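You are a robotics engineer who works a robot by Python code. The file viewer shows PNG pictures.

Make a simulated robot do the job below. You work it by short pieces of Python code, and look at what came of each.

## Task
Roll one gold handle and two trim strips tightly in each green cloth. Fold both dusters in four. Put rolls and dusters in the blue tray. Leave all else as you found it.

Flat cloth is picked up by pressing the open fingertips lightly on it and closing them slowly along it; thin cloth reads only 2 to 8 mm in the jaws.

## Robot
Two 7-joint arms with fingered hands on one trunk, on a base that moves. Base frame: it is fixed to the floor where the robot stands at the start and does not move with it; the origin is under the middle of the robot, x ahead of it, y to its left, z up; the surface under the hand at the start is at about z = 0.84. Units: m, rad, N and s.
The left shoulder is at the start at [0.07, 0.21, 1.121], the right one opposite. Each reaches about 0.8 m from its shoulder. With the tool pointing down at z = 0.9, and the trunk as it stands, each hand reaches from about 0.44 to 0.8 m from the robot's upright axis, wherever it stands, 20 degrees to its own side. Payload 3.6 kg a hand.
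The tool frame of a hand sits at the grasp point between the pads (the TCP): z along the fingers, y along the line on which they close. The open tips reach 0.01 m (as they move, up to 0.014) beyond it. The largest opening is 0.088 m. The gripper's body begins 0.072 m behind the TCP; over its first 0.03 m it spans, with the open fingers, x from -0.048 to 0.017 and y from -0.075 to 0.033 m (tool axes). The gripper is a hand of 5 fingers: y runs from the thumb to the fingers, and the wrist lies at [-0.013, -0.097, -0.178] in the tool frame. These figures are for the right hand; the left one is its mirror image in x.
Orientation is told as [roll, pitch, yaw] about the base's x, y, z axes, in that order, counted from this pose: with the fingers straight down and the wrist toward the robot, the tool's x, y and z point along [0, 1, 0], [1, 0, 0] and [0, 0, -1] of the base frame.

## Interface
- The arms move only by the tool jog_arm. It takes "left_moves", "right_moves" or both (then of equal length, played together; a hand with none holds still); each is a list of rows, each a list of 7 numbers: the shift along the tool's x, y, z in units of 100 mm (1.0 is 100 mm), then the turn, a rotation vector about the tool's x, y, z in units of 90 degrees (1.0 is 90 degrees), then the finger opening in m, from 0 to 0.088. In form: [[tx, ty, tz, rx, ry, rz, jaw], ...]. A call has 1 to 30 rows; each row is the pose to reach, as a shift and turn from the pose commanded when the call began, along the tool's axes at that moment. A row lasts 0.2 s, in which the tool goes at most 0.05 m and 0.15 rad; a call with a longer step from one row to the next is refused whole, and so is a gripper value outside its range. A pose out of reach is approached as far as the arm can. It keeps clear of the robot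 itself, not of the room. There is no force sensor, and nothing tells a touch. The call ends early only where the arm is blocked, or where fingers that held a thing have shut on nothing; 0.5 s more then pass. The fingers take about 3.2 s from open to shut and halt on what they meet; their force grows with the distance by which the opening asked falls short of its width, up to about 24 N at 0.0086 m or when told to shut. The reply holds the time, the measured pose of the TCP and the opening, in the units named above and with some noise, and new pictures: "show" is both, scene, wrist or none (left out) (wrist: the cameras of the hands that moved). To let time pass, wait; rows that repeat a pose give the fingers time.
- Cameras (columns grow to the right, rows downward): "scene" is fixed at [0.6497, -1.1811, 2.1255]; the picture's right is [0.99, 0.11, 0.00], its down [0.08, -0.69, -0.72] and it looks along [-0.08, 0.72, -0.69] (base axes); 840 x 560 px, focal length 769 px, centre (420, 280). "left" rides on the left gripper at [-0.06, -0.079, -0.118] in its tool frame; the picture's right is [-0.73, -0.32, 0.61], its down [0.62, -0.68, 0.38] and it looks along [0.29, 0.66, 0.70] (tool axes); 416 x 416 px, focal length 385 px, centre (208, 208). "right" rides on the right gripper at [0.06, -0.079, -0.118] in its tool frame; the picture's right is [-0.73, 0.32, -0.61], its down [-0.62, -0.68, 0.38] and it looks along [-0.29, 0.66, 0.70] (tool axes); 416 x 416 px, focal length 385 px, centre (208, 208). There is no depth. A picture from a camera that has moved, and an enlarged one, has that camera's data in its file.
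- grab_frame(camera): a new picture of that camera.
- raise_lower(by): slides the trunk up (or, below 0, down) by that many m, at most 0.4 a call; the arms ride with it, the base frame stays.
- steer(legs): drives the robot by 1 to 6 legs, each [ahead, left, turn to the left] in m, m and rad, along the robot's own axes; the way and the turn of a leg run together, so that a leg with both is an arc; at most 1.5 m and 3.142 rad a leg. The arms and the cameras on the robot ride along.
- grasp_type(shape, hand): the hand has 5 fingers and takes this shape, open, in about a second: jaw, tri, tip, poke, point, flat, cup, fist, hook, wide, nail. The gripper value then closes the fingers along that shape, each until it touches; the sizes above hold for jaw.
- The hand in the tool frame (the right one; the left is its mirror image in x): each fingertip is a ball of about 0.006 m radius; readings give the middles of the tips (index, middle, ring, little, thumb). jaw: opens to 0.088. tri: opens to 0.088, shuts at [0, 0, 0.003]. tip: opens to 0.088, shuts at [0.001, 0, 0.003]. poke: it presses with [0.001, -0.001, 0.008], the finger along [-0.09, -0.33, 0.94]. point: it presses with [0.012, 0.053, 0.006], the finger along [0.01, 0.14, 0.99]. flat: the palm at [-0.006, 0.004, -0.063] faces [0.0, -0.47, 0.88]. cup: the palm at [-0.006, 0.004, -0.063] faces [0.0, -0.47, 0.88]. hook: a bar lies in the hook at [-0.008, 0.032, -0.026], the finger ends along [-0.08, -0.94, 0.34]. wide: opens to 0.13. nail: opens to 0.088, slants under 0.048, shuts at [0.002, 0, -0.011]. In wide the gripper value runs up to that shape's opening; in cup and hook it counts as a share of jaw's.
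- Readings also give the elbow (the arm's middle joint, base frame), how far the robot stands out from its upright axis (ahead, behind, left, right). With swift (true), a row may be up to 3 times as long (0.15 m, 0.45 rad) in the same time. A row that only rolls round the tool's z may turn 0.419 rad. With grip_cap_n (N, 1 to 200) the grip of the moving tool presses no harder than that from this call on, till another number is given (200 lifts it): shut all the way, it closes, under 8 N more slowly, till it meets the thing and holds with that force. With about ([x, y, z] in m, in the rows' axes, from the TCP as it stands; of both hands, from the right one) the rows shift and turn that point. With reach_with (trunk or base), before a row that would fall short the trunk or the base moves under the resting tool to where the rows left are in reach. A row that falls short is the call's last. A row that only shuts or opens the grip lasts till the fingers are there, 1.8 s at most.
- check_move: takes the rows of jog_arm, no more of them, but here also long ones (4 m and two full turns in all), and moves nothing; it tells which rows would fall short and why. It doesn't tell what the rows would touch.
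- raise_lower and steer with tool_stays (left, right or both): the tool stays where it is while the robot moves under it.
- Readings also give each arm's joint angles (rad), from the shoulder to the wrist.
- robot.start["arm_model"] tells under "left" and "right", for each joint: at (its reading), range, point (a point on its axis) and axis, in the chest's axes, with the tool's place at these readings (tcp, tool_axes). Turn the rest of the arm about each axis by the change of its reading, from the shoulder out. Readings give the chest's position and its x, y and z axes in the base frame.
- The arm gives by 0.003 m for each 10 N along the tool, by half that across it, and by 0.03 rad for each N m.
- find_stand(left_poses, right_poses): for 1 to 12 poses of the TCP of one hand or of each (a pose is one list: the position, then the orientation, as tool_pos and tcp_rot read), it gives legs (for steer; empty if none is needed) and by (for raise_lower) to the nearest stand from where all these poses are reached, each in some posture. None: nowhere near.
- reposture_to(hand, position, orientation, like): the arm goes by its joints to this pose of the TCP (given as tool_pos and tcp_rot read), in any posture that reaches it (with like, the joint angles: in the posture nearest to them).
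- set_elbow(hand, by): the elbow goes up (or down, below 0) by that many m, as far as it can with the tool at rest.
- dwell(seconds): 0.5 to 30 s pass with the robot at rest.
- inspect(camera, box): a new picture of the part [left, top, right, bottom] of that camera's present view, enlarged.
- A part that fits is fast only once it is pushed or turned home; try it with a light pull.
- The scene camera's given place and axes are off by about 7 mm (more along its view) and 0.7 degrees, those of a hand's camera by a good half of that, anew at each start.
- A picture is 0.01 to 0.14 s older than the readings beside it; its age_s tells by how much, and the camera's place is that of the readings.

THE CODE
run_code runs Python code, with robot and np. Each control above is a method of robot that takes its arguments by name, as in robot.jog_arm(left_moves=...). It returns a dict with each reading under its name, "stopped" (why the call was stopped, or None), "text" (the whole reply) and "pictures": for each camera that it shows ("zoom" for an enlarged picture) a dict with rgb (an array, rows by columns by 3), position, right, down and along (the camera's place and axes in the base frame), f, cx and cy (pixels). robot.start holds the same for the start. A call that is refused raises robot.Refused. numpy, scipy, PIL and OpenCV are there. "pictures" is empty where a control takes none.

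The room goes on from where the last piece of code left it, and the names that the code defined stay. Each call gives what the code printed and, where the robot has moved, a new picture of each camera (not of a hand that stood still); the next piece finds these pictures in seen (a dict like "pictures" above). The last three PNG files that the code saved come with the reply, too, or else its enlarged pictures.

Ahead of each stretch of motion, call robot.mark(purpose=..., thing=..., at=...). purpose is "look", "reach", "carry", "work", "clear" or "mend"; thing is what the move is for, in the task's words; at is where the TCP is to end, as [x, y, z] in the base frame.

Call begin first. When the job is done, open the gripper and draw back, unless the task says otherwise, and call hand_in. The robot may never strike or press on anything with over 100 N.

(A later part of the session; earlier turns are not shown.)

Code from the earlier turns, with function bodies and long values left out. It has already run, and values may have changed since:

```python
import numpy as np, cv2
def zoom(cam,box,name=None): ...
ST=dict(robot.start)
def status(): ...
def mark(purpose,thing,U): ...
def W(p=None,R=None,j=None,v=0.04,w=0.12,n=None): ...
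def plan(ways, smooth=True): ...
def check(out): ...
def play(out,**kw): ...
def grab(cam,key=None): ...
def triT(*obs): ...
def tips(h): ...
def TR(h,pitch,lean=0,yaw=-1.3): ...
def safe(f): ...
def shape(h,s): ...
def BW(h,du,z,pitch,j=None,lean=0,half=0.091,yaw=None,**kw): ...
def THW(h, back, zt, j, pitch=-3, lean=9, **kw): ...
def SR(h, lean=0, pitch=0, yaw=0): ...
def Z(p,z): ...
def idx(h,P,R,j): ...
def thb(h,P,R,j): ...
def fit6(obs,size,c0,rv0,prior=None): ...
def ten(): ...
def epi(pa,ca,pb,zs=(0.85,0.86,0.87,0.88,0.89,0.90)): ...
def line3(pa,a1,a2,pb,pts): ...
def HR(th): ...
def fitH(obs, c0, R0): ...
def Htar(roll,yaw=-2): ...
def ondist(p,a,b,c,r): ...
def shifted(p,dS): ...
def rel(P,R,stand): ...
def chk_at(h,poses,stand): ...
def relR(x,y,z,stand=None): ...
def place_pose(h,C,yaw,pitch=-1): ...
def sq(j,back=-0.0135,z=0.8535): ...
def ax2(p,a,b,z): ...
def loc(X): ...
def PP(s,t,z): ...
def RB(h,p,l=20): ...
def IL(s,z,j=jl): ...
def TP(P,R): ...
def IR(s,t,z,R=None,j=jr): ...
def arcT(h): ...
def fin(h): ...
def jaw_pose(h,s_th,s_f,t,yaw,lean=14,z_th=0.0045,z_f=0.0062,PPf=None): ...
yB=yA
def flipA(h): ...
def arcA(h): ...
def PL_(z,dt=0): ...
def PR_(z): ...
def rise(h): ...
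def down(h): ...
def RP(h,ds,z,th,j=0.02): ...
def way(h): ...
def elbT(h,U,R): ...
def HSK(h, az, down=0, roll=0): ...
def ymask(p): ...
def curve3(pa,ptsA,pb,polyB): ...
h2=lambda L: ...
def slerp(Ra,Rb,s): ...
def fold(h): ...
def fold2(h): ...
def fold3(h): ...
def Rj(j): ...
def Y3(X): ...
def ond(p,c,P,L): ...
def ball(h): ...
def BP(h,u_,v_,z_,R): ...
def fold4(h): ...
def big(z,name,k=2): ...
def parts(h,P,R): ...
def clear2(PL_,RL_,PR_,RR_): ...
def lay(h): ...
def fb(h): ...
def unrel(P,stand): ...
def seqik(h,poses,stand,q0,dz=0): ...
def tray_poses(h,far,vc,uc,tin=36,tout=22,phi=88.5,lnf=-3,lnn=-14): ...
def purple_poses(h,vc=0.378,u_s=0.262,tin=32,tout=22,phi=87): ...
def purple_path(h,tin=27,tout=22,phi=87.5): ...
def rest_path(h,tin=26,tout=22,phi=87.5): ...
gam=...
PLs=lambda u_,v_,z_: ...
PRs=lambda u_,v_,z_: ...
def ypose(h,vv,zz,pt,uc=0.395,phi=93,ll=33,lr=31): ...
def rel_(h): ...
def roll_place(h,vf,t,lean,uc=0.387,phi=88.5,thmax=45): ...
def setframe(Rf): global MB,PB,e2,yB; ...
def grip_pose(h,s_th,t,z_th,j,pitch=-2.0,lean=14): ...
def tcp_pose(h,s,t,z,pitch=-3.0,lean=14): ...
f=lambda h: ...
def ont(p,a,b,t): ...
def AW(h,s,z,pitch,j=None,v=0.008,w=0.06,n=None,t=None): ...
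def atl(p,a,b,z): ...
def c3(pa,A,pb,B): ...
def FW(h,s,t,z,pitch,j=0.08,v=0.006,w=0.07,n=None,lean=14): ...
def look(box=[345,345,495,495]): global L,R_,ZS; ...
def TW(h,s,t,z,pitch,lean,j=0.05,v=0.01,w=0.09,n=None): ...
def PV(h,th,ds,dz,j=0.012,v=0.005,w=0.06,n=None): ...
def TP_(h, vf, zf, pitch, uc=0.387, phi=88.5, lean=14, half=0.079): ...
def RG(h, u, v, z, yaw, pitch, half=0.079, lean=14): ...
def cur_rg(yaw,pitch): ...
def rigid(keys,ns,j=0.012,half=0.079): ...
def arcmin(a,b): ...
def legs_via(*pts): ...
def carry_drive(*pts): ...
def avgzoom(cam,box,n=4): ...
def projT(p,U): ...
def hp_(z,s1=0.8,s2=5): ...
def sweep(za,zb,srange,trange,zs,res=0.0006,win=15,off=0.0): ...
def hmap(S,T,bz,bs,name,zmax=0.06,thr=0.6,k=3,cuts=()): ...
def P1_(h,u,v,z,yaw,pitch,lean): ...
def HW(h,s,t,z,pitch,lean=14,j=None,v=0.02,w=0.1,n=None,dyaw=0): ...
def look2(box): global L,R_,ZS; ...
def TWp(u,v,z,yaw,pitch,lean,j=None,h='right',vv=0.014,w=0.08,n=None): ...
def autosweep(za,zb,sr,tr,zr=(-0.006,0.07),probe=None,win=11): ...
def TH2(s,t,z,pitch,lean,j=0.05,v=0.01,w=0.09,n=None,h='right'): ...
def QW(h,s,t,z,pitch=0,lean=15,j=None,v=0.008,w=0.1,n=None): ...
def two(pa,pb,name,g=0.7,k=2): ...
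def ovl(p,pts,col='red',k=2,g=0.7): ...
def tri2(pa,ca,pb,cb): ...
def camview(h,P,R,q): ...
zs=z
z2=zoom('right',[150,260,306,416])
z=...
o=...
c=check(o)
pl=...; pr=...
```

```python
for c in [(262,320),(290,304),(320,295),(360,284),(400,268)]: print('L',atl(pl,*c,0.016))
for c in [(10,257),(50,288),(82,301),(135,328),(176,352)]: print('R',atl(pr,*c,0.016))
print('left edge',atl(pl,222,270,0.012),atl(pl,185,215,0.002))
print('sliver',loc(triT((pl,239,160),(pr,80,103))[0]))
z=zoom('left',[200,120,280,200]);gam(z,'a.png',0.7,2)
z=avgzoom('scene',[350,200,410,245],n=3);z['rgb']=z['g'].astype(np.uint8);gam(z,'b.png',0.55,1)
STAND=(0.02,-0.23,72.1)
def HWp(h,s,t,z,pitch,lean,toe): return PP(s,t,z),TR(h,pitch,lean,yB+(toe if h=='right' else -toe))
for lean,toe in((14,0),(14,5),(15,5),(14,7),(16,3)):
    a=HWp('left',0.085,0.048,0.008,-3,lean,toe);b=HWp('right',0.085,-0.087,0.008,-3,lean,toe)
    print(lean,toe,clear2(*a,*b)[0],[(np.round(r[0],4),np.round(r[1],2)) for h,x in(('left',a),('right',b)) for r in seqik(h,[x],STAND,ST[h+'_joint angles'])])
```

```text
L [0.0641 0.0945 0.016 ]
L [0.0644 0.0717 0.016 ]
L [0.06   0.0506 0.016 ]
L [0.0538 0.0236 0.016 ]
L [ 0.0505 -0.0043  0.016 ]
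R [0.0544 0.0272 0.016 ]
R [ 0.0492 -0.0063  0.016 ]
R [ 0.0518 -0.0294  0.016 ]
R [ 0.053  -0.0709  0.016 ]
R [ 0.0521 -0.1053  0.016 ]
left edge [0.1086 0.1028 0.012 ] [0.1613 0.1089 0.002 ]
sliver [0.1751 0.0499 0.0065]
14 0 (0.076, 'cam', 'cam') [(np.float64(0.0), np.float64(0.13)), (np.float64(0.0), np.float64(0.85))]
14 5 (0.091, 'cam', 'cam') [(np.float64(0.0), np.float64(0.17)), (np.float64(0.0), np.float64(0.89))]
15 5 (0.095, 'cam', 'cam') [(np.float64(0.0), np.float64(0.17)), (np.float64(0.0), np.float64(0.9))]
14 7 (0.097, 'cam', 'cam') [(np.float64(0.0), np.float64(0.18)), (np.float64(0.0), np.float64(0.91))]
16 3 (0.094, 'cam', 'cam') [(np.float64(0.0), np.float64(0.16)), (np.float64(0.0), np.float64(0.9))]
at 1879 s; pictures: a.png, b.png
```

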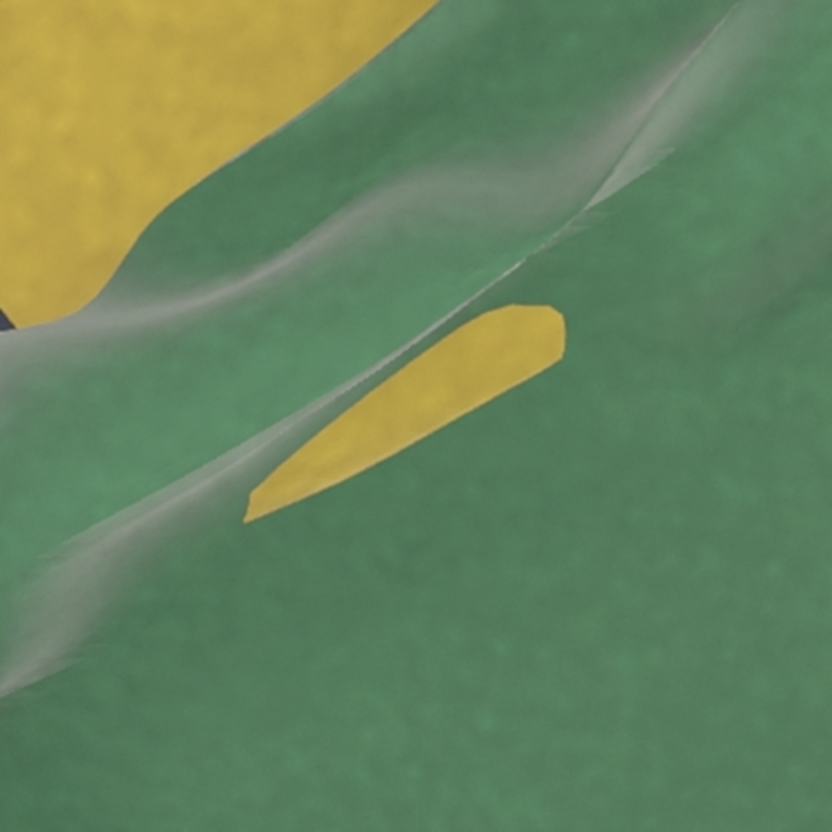

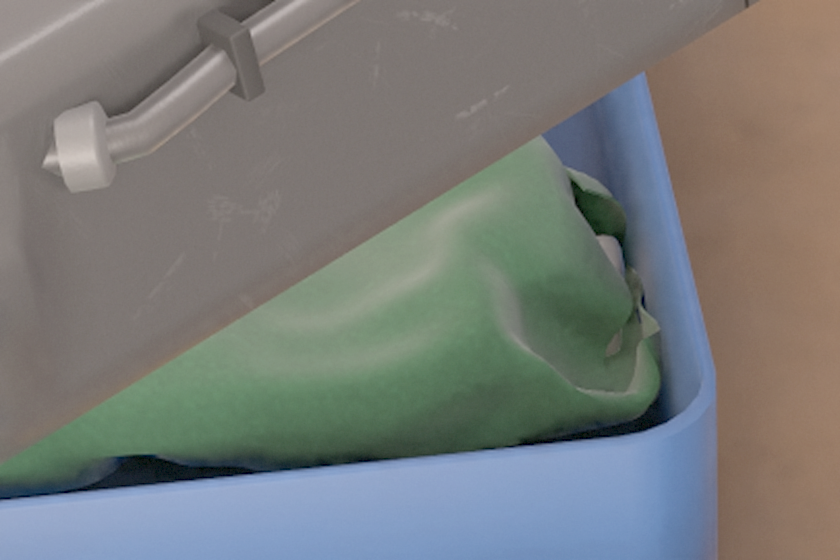

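```python
def GW(h,s,t,z,pitch,lean=14,toe=5,j=None,v=0.02,w=0.1,n=None): return W(*HWp(h,s,t,z,pitch,lean,toe),j,v=v,w=w,n=n)
mark('reach','first roll',PP(0.087,-0.02,0.01))
o=plan({'left':[GW('left',0.090,0.050,0.055,0,j=0.074,v=0.016,w=0.08),GW('left',0.089,0.048,0.030,-3,j=0.074,v=0.008),GW('left',0.089,0.048,0.0105,-3,j=0.074,v=0.005)],
        'right':[GW('right',0.087,-0.086,0.055,0,j=0.074,v=0.016,w=0.08),GW('right',0.0855,-0.087,0.030,-3,j=0.074,v=0.008),GW('right',0.0855,-0.087,0.0105,-3,j=0.074,v=0.005)]})
print(min(clear2(a[0],a[1],b[0],b[1])[0] for a,b in zip(o['left'],o['right'])))
c=check(o);print(c[:30])
if c.startswith('every row'):
    ok=safe(lambda:play(o));status()
    for h in('left','right'): print(loc(tips(h)))
    pl=grab('left');pr=grab('right');two(pl,pr,'a.png')
```

```text
(0.091, 'cam', 'cam')
every row is in reach
left fin
t 1882.0 stopped None stand [ 0.02 -0.23] 72.1 chest z 1.2061
  left [0.3251 0.1954 0.8554] [ 81.7  -2.7 -13.9] w 0.0725 err mm [-0.1 -0.2  0.4] 0.3 q [ 1.22 -0.06 -1.78  1.42  0.48 -1.32  1.99] elb [-0.02  0.16  1.09]
  right [0.4597 0.1847 0.8552] [91.9 -2.9 14.2] w 0.0725 err mm [-0.1  0.3  0.2] 0.3 q [ 1.4   1.14 -1.95  1.63  1.69 -0.32  0.07] elb [ 0.54 -0.17  1.17]
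[[0.1317 0.0391 0.0113]
 [0.1327 0.0519 0.0082]
 [0.1348 0.0666 0.0071]
 [0.1349 0.0835 0.0184]
 [0.0455 0.0514 0.0067]]
[[ 0.1283 -0.0767  0.0114]
 [ 0.1283 -0.0917  0.0077]
 [ 0.131  -0.1051  0.0071]
 [ 0.1321 -0.1203  0.0173]
 [ 0.0425 -0.091   0.0069]]
at 1882 s; pictures: scene, right, left, a.png
```

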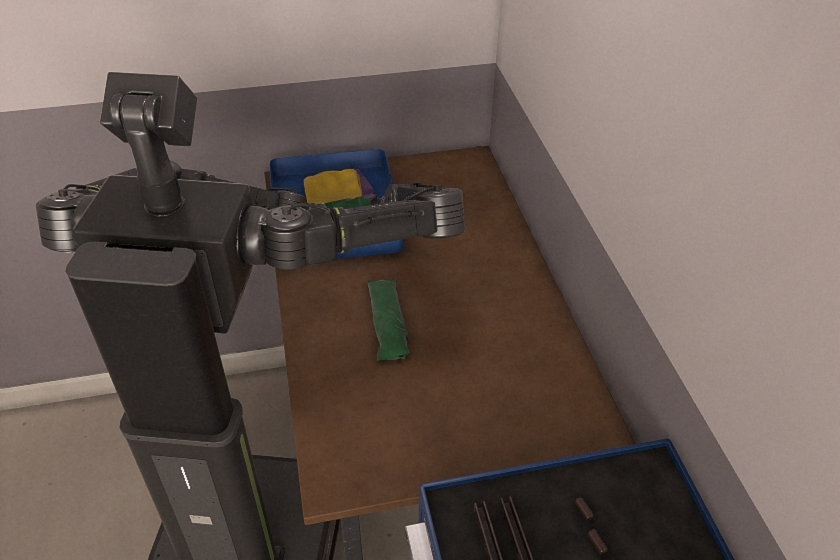

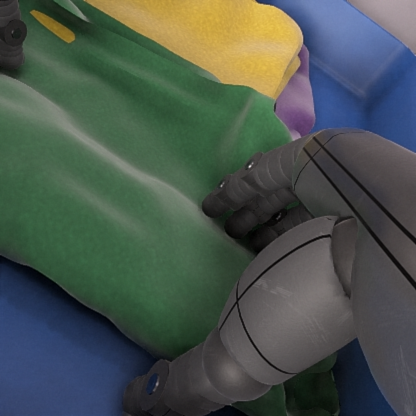

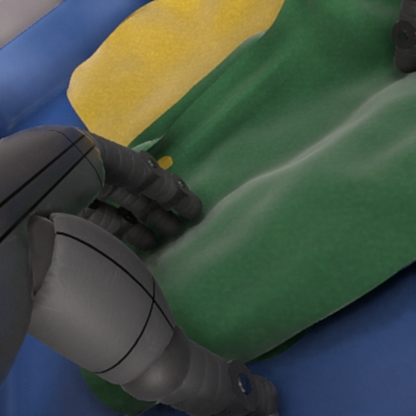

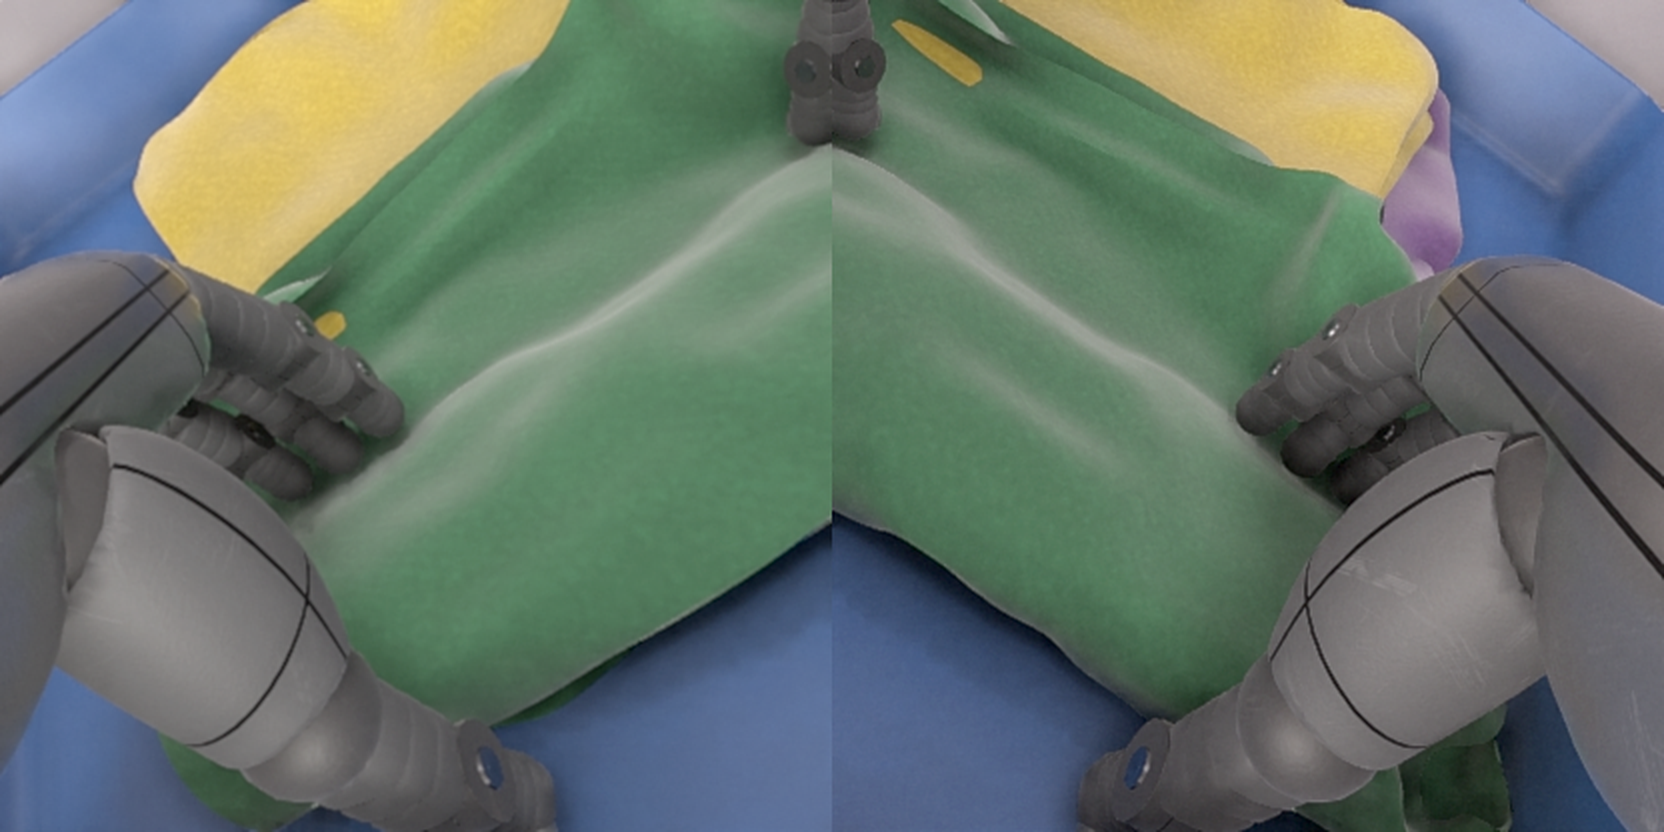

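```python
mark('reach','first roll',PP(0.087,-0.02,0.01))
o=plan({'left':[GW('left',0.089,0.048,0.0105,-3,j=0.045,n=8),GW('left',0.089,0.048,0.0105,-3,j=0.030,n=4)],
        'right':[GW('right',0.0865,-0.087,0.0105,-3,j=0.045,n=8),GW('right',0.0865,-0.087,0.0105,-3,j=0.030,n=4)]})
ok=safe(lambda:play(o,grip_cap_n=11));status()
for h in('left','right'): print(loc(tips(h)))
pl=grab('left');pr=grab('right');two(pl,pr,'a.png')
```

```text
t 1887.2 stopped None stand [ 0.02 -0.23] 72.1 chest z 1.2061
  left [0.3249 0.1954 0.8558] [ 81.7  -2.9 -13.9] w 0.0273 err mm [-0.3 -0.2  0.8] 0.1 q [ 1.22 -0.06 -1.78  1.42  0.48 -1.32  1.99] elb [-0.02  0.16  1.09]
  right [0.4601 0.1848 0.8558] [91.9 -3.  14.1] w 0.0418 err mm [ 0.3 -0.6  0.8] 0.2 q [ 1.4   1.14 -1.95  1.63  1.69 -0.32  0.07] elb [ 0.54 -0.17  1.17]
[[0.1095 0.0406 0.0104]
 [0.1091 0.0543 0.0076]
 [0.1062 0.0692 0.0066]
 [0.1091 0.0837 0.013 ]
 [0.0714 0.0491 0.0085]]
[[ 0.1104 -0.0792  0.011 ]
 [ 0.1124 -0.0936  0.0077]
 [ 0.1144 -0.1072  0.0068]
 [ 0.1123 -0.1225  0.0136]
 [ 0.0559 -0.0873  0.0087]]
at 1887 s; pictures: scene, right, left, a.png
```

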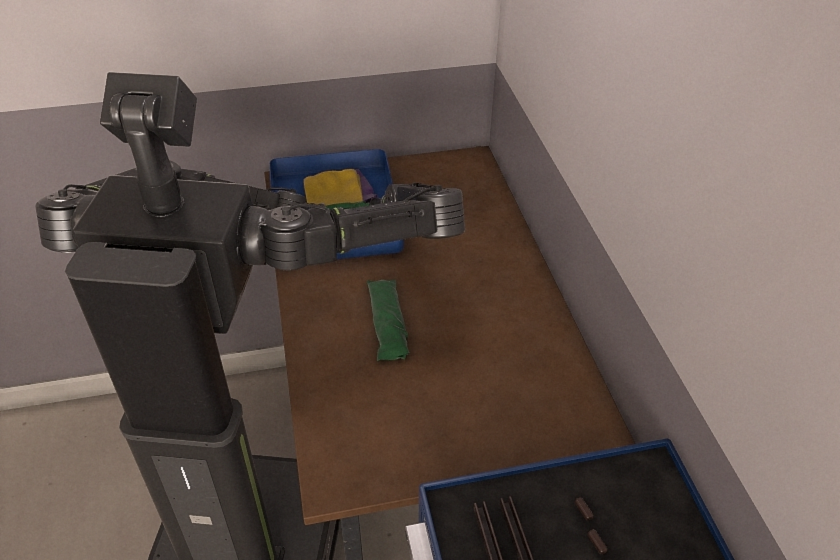

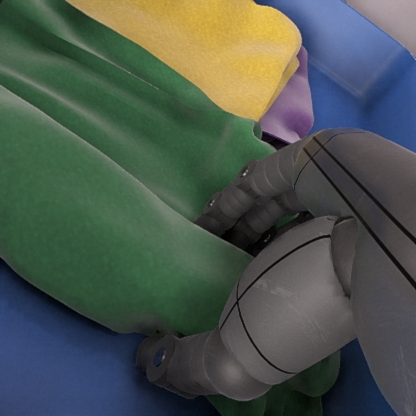

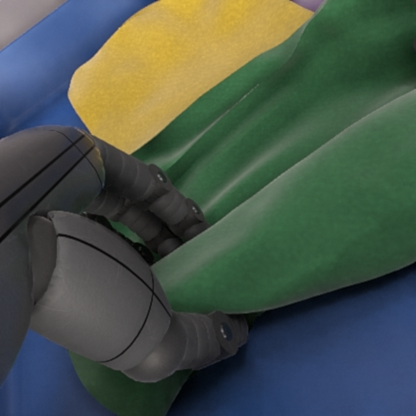

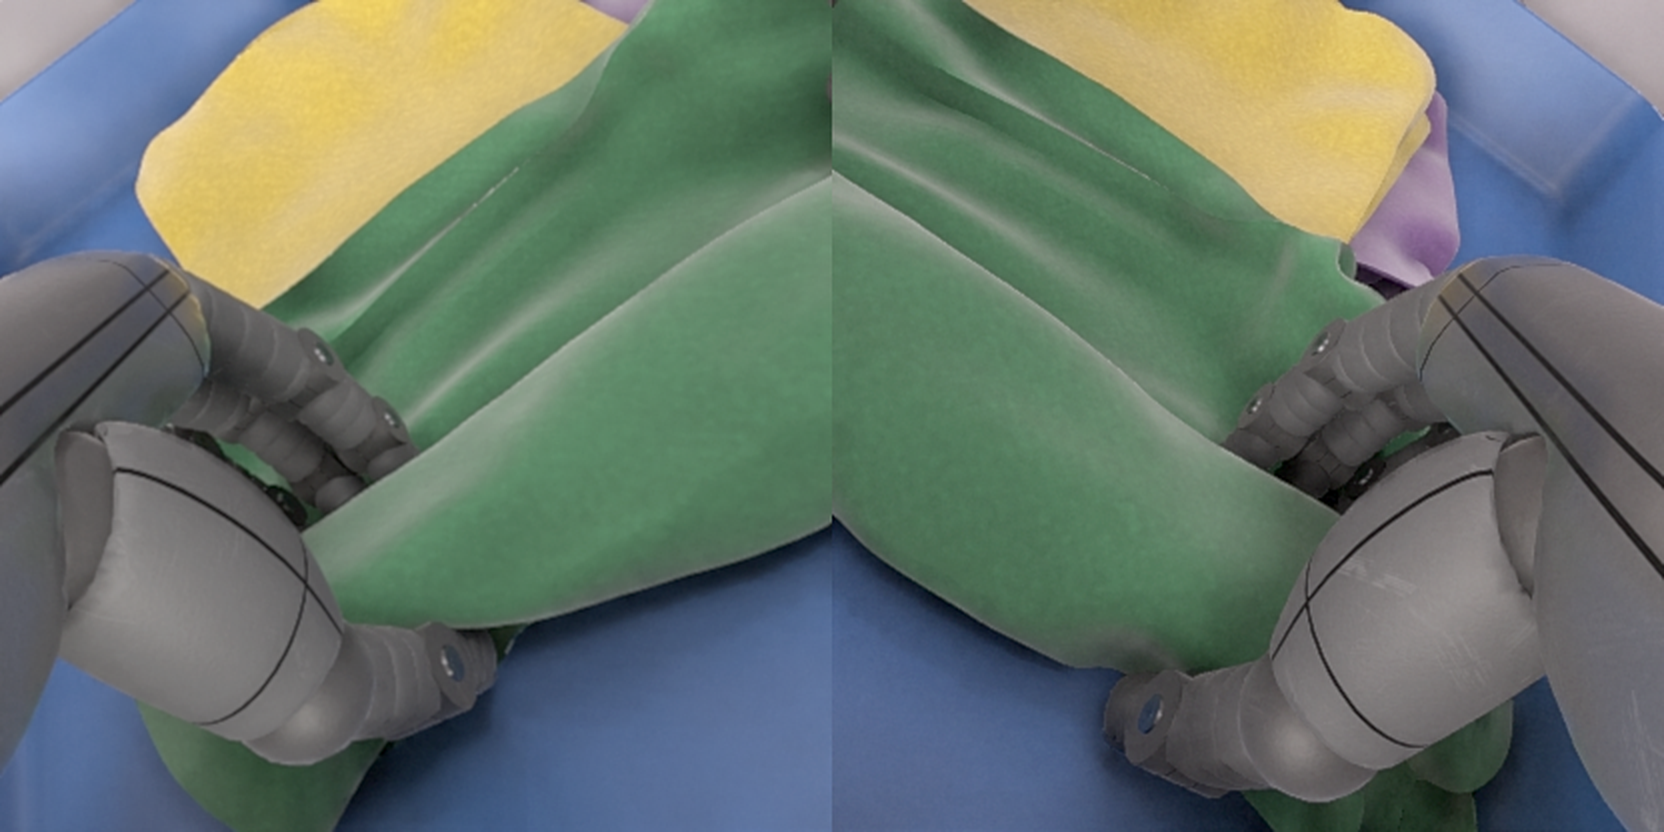

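```python
za=avgzoom('left',[170,20,416,266]);zb=avgzoom('right',[0,20,246,266])
S,T,bz,bs=autosweep(za,zb,(0.03,0.19),(-0.11,0.07),zr=(-0.006,0.06),probe=((0.08,0.15),(-0.04,0.0)))
hmap(S,T,bz,bs,'h.png',cuts=(0.02,0.0,-0.02,-0.04,-0.06),thr=0.55,zmax=0.05,k=2)
z=zoom('left',[30,280,166,416]);gam(z,'a.png',0.55,2)
z=zoom('right',[200,280,336,416]);gam(z,'b.png',0.55,2)
```

```text
match [ 0.8889 -0.0018]
at 1889 s; pictures: h.png, a.png, b.png
```

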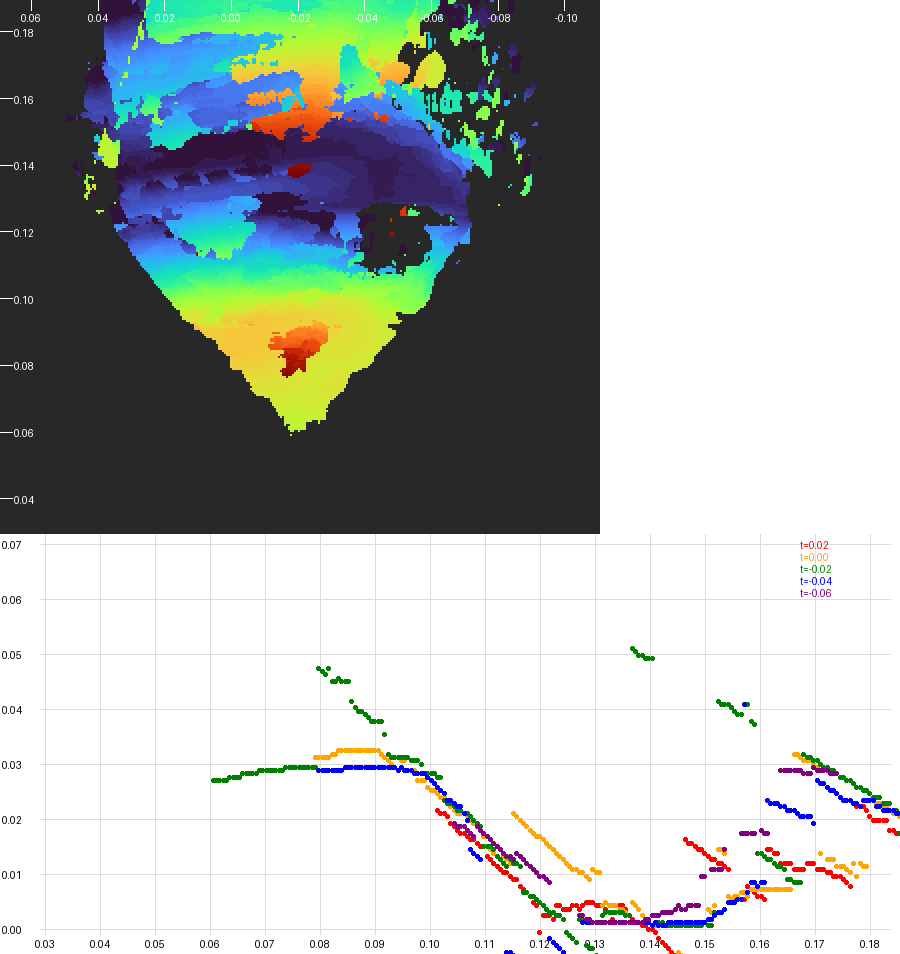

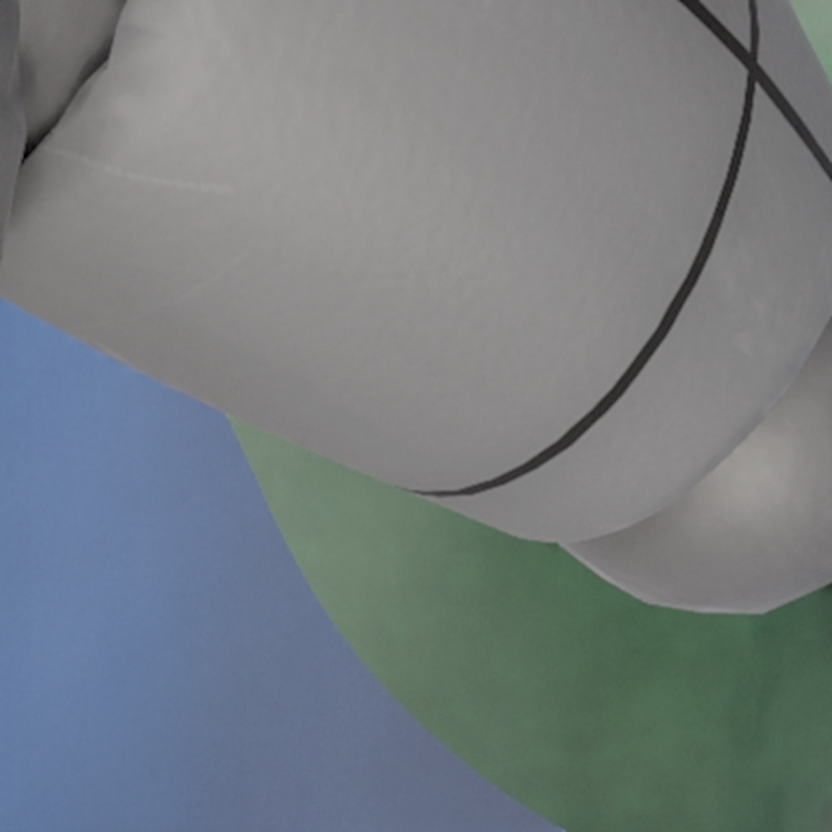

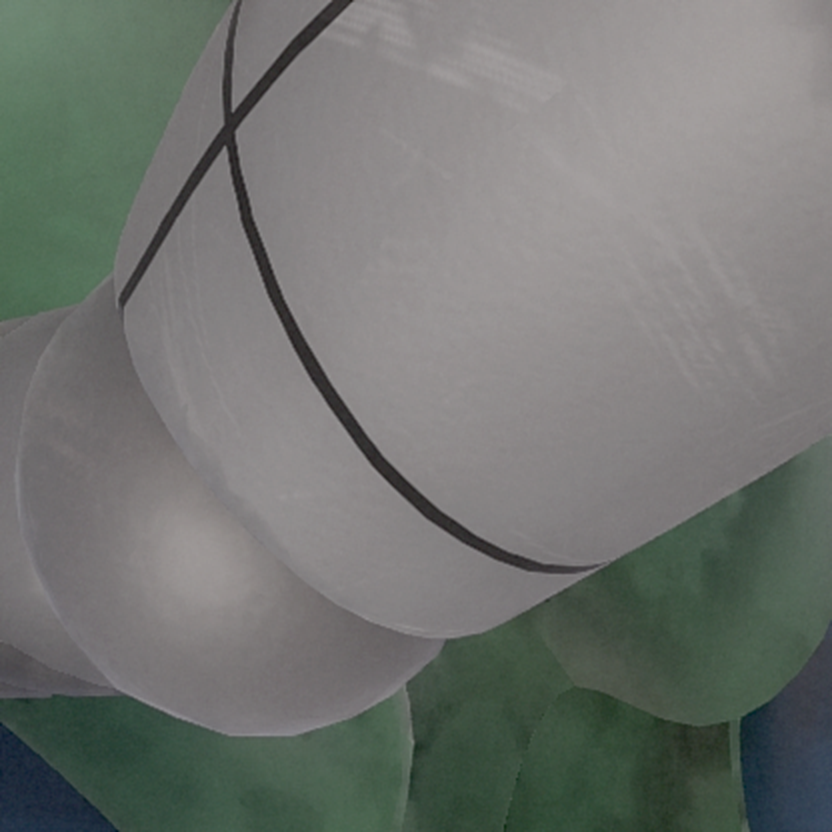

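```python
o=plan({'left':[GW('left',0.089,0.048,0.0105,-3,j=0.014,n=5)],
        'right':[GW('right',0.0865,-0.087,0.0105,-3,j=0.014,n=5)]})
ok=safe(lambda:play(o,grip_cap_n=12));status()
for h in('left','right'): print(loc(tips(h)))
pl=grab('left');pr=grab('right');two(pl,pr,'a.png')
```

```text
t 1890.7 stopped None stand [ 0.02 -0.23] 72.1 chest z 1.2061
  left [0.3247 0.1949 0.8564] [ 81.7  -2.9 -14. ] w 0.0208 err mm [-0.5 -0.7  1.4] 0.1 q [ 1.22 -0.06 -1.77  1.42  0.48 -1.32  1.99] elb [-0.02  0.16  1.1 ]
  right [0.4598 0.1849 0.8566] [91.8 -3.  14.1] w 0.0251 err mm [-0.  -0.5  1.6] 0.1 q [ 1.4   1.14 -1.95  1.63  1.69 -0.32  0.07] elb [ 0.54 -0.17  1.17]
[[0.1064 0.0413 0.0106]
 [0.1061 0.0557 0.0073]
 [0.1037 0.07   0.0072]
 [0.1043 0.0847 0.014 ]
 [0.071  0.0483 0.0086]]
[[ 0.1034 -0.0799  0.0113]
 [ 0.1049 -0.0939  0.008 ]
 [ 0.1075 -0.1068  0.0074]
 [ 0.1096 -0.1222  0.0148]
 [ 0.0681 -0.0869  0.01  ]]
at 1891 s; pictures: scene, right, left, a.png
```

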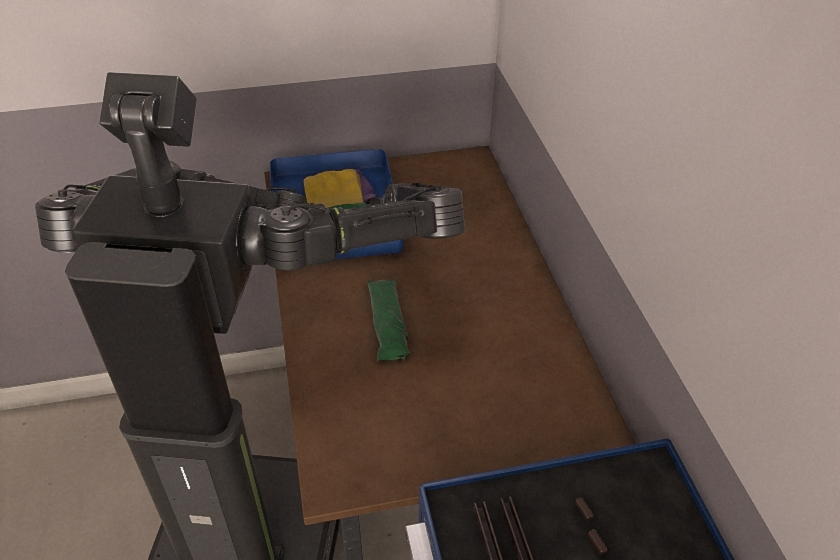

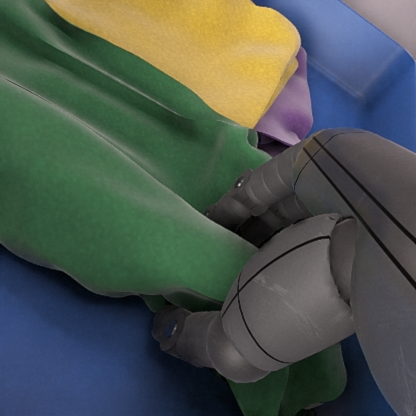

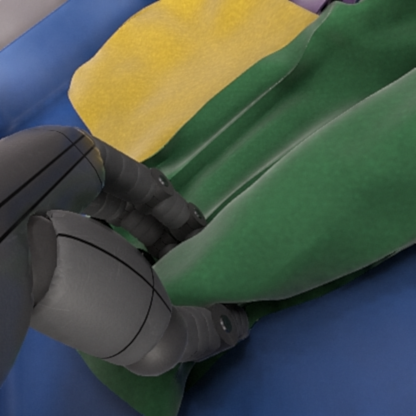

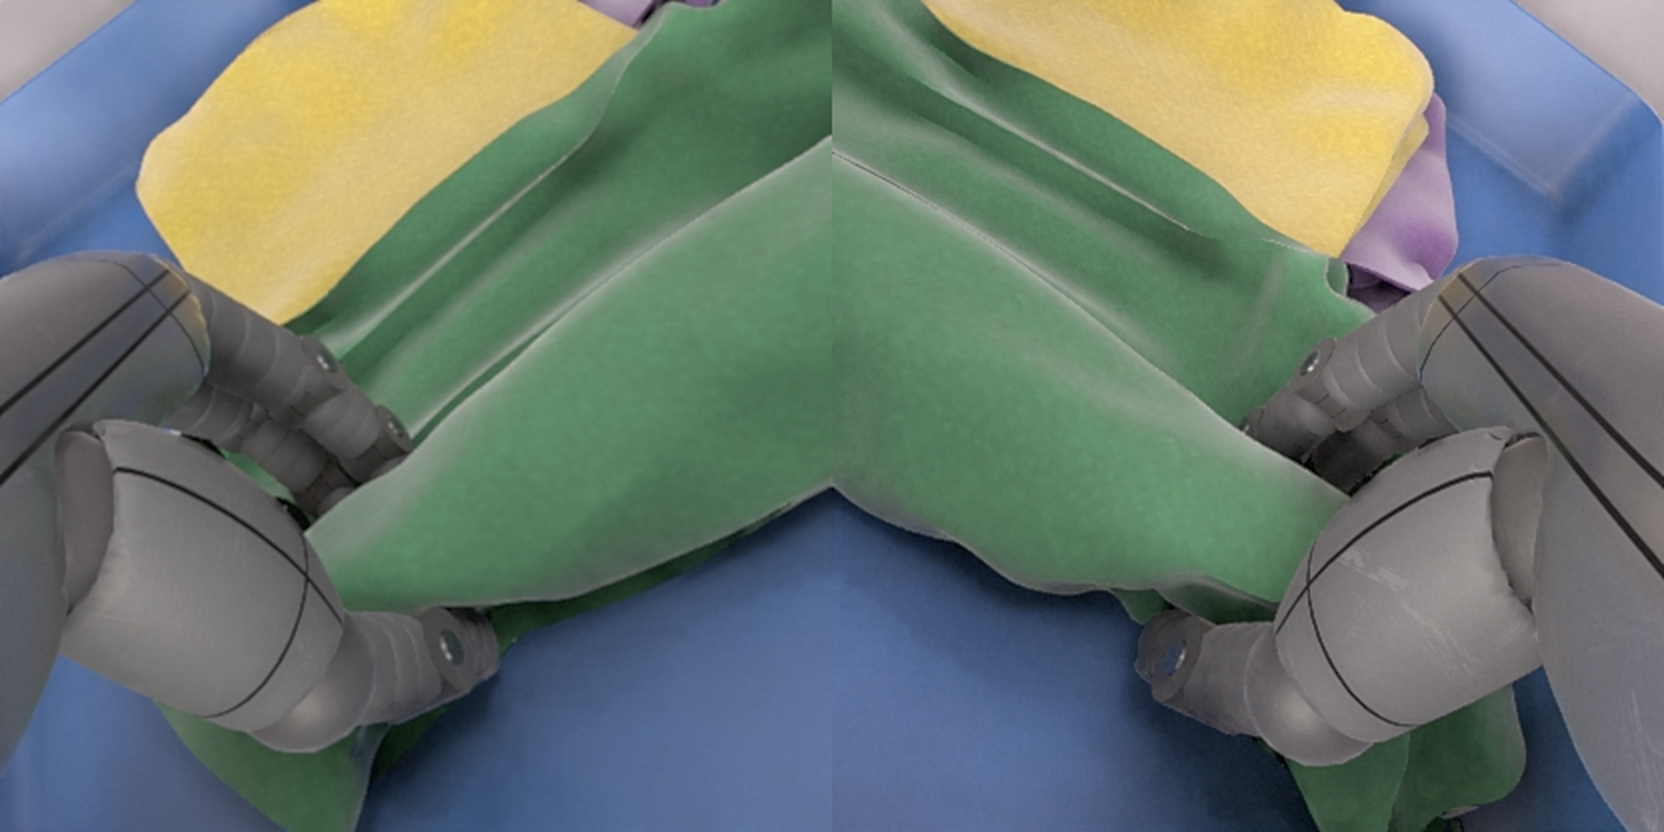

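```python
def BOTH(s,dt,z,pitch,j=0.012,v=0.005,w=0.05,n=None,lean=14):
    return GW('left',s+0.001,0.048+dt,z,pitch,lean,j=j,v=v,w=w,n=n),GW('right',s-0.001,-0.087+dt,z,pitch,lean,j=j,v=v,w=w,n=n)
def P2(lst): return plan({'left':[a for a,b in lst],'right':[b for a,b in lst]})
mark('work','first roll',PP(0.05,0.01,0.11))
o=P2([BOTH(0.0878,0.002,0.022,0,v=0.003),BOTH(0.085,0.015,0.05,12,v=0.005),BOTH(0.055,0.03,0.112,30,v=0.007)])
print(min(clear2(a[0],a[1],b[0],b[1])[0] for a,b in zip(o['left'],o['right'])))
for h in o:
    r=seqik(h,[(a[0],a[1]) for a in o[h]],STAND,ST[h+'_joint angles']);print(h,np.round(max(x[0] for x in r),4),np.round(min(x[1] for x in r),2),np.round(r[-1][2],2),np.round(r[-1][3],2))
c=check(o);print(c[:30])
if c.startswith('every row'):
    ok=safe(lambda:play(o));status()
    for h in('left','right'): print(loc(tips(h)))
    pl=grab('left');pr=grab('right');two(pl,pr,'a.png')
    z=zoom('scene',[280,150,430,270]);gam(z,'b.png',0.7,1)
```

```text
(0.077, 'cam', 'cam')
left 0.0 0.14 [-0.04  0.19  1.23] [ 1.66  0.04 -1.85  1.47  1.54 -1.11  1.76]
right 0.0 0.21 [ 0.53 -0.13  1.21] [ 1.61  1.   -1.8   1.59  1.75 -1.2   0.34]
every row is in reach
left fin
t 1896.1 stopped None stand [ 0.02 -0.23] 72.1 chest z 1.2031
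  left [0.293  0.1646 0.9561] [ 81.6  30.  -14. ] w 0.0198 err mm [-0.4  0.2 -0.4] 0.1 q [ 1.56  0.06 -1.72  1.49  1.42 -1.23  1.77] elb [-0.05  0.19  1.2 ]
  right [0.4277 0.1547 0.9566] [91.6 30.  14. ] w 0.0161 err mm [-0.3  0.1  0.1] 0.1 q [ 1.73  1.   -1.95  1.62  1.82 -1.15  0.34] elb [ 0.53 -0.13  1.22]
[[0.0707 0.0716 0.1004]
 [0.0696 0.0853 0.0981]
 [0.0657 0.099  0.0999]
 [0.0709 0.1151 0.1064]
 [0.04   0.0789 0.1174]]
[[ 0.0657 -0.0488  0.1024]
 [ 0.0644 -0.0647  0.0988]
 [ 0.0646 -0.0781  0.101 ]
 [ 0.0695 -0.0916  0.1067]
 [ 0.0372 -0.0552  0.1191]]
at 1897 s; pictures: scene, right, left, a.png, b.png
```

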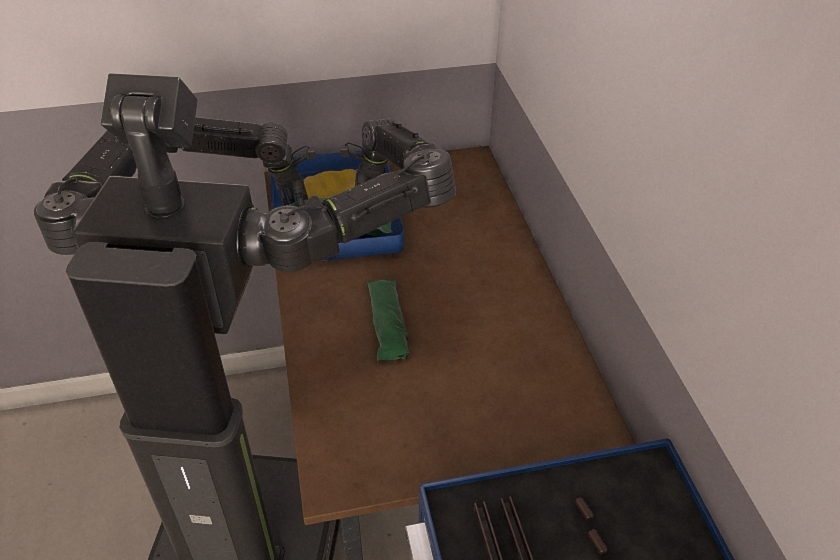

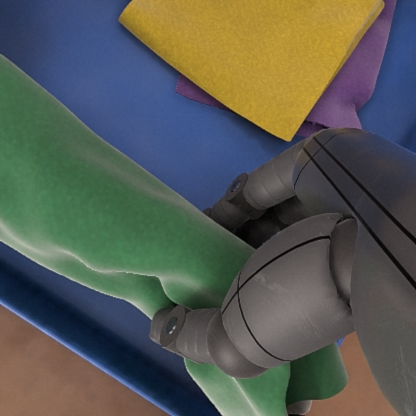

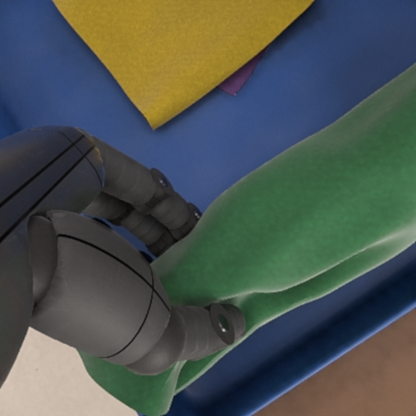

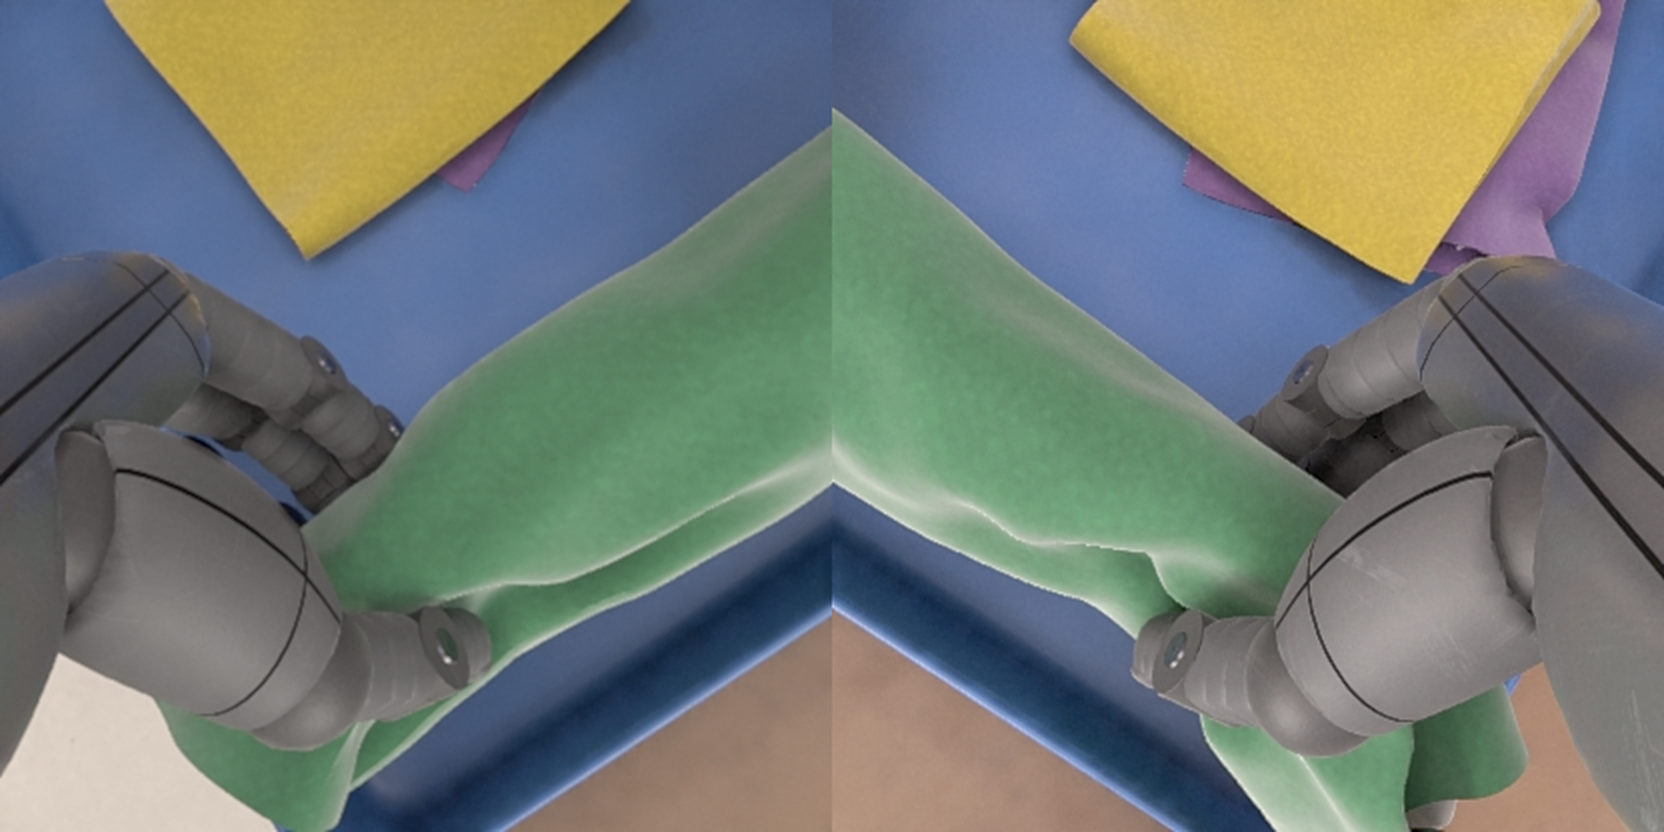

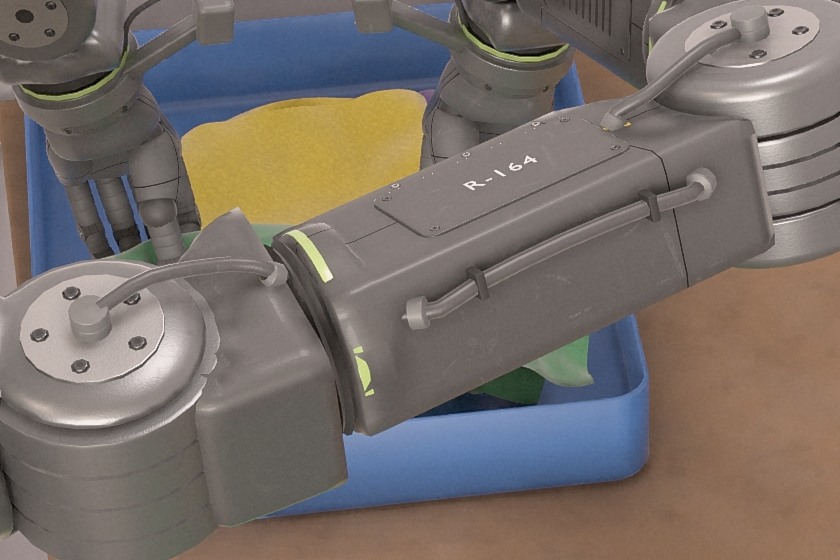

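```python
z=avgzoom('scene',[345,212,405,250],n=4);z['rgb']=z['g'].astype(np.uint8);gam(z,'b.png',0.5,1);zs=z
z=zoom('right',[170,270,376,416]);gam(z,'a.png',0.6,2)
```

```text
at 1897 s; pictures: b.png, a.png
```

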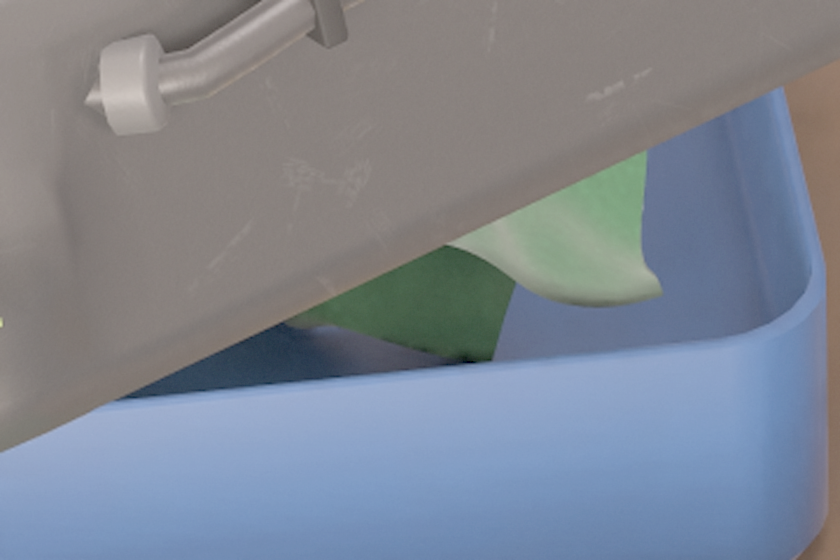

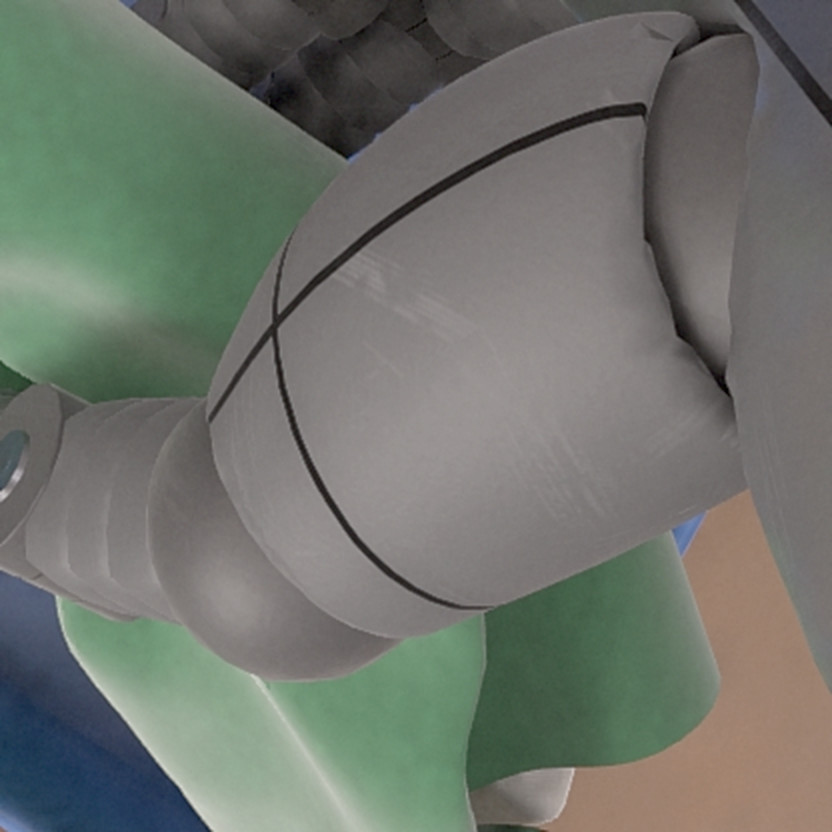

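```python
for nm,c in(('corner',(495,362)),('edge',(320,325)),('flap',(660,295)),('flap2',(600,305))):
    print(nm,[list(atl(zs,*c,zz)) for zz in(0.0,0.02,0.04,0.06,0.08)])
```

```text
corner [[np.float64(0.0616), np.float64(-0.1024), np.float64(0.0)], [np.float64(0.0384), np.float64(-0.1001), np.float64(0.02)], [np.float64(0.0152), np.float64(-0.0979), np.float64(0.04)], [np.float64(-0.0079), np.float64(-0.0956), np.float64(0.06)], [np.float64(-0.0311), np.float64(-0.0934), np.float64(0.08)]]
edge [[np.float64(0.077), np.float64(-0.0718), np.float64(0.0)], [np.float64(0.0536), np.float64(-0.07), np.float64(0.02)], [np.float64(0.0302), np.float64(-0.0682), np.float64(0.04)], [np.float64(0.0068), np.float64(-0.0664), np.float64(0.06)], [np.float64(-0.0166), np.float64(-0.0646), np.float64(0.08)]]
flap [[np.float64(0.0756), np.float64(-0.1349), np.float64(0.0)], [np.float64(0.0522), np.float64(-0.1322), np.float64(0.02)], [np.float64(0.0288), np.float64(-0.1294), np.float64(0.04)], [np.float64(0.0055), np.float64(-0.1266), np.float64(0.06)], [np.float64(-0.0179), np.float64(-0.1239), np.float64(0.08)]]
flap2 [[np.float64(0.0745), np.float64(-0.1236), np.float64(0.0)], [np.float64(0.0512), np.float64(-0.121), np.float64(0.02)], [np.float64(0.0278), np.float64(-0.1184), np.float64(0.04)], [np.float64(0.0044), np.float64(-0.1158), np.float64(0.06)], [np.float64(-0.0189), np.float64(-0.1132), np.float64(0.08)]]
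at 1897 s; pictures: none, as the robot has not moved
```

```python
mark('work','first roll',PP(0.012,0.01,0.122))
o=P2([BOTH(0.05,0.03,0.124,30,v=0.005),BOTH(0.014,0.03,0.124,30,v=0.005)])
for h in o:
    r=seqik(h,[(a[0],a[1]) for a in o[h]],STAND,ST[h+'_joint angles']);print(h,np.round(max(x[0] for x in r),4),np.round(min(x[1] for x in r),2),np.round(r[-1][2],2),np.round(r[-1][3],2))
c=check(o);print(c[:30])
if c.startswith('every row'):
    ok=safe(lambda:play(o));status()
    pl=grab('left');pr=grab('right');two(pl,pr,'a.png')
    z=avgzoom('scene',[315,200,410,262],n=3);z['rgb']=z['g'].astype(np.uint8);gam(z,'b.png',0.55,1);zs=z
```

```text
left 0.0 0.29 [-0.04  0.18  1.25] [ 1.75  0.02 -1.88  1.61  1.56 -1.09  1.92]
right 0.0 0.21 [ 0.55 -0.16  1.22] [ 1.71  1.13 -1.87  1.78  1.75 -1.21  0.39]
every row is in reach
left fin
t 1899.5 stopped None stand [ 0.02 -0.23] 72.1 chest z 1.2066
  left [0.2911 0.1232 0.9681] [ 81.6  30.  -14. ] w 0.0198 err mm [ 0.1 -0.3 -0.4] 0.1 q [ 1.62  0.04 -1.76  1.62  1.44 -1.22  1.92] elb [-0.05  0.19  1.22]
  right [0.4261 0.1138 0.9685] [91.5 30.  14. ] w 0.0164 err mm [0.5 0.1 0. ] 0.2 q [ 1.77  1.13 -1.95  1.79  1.76 -1.17  0.39] elb [ 0.54 -0.17  1.23]
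at 1900 s; pictures: scene, right, left, a.png, b.png
```

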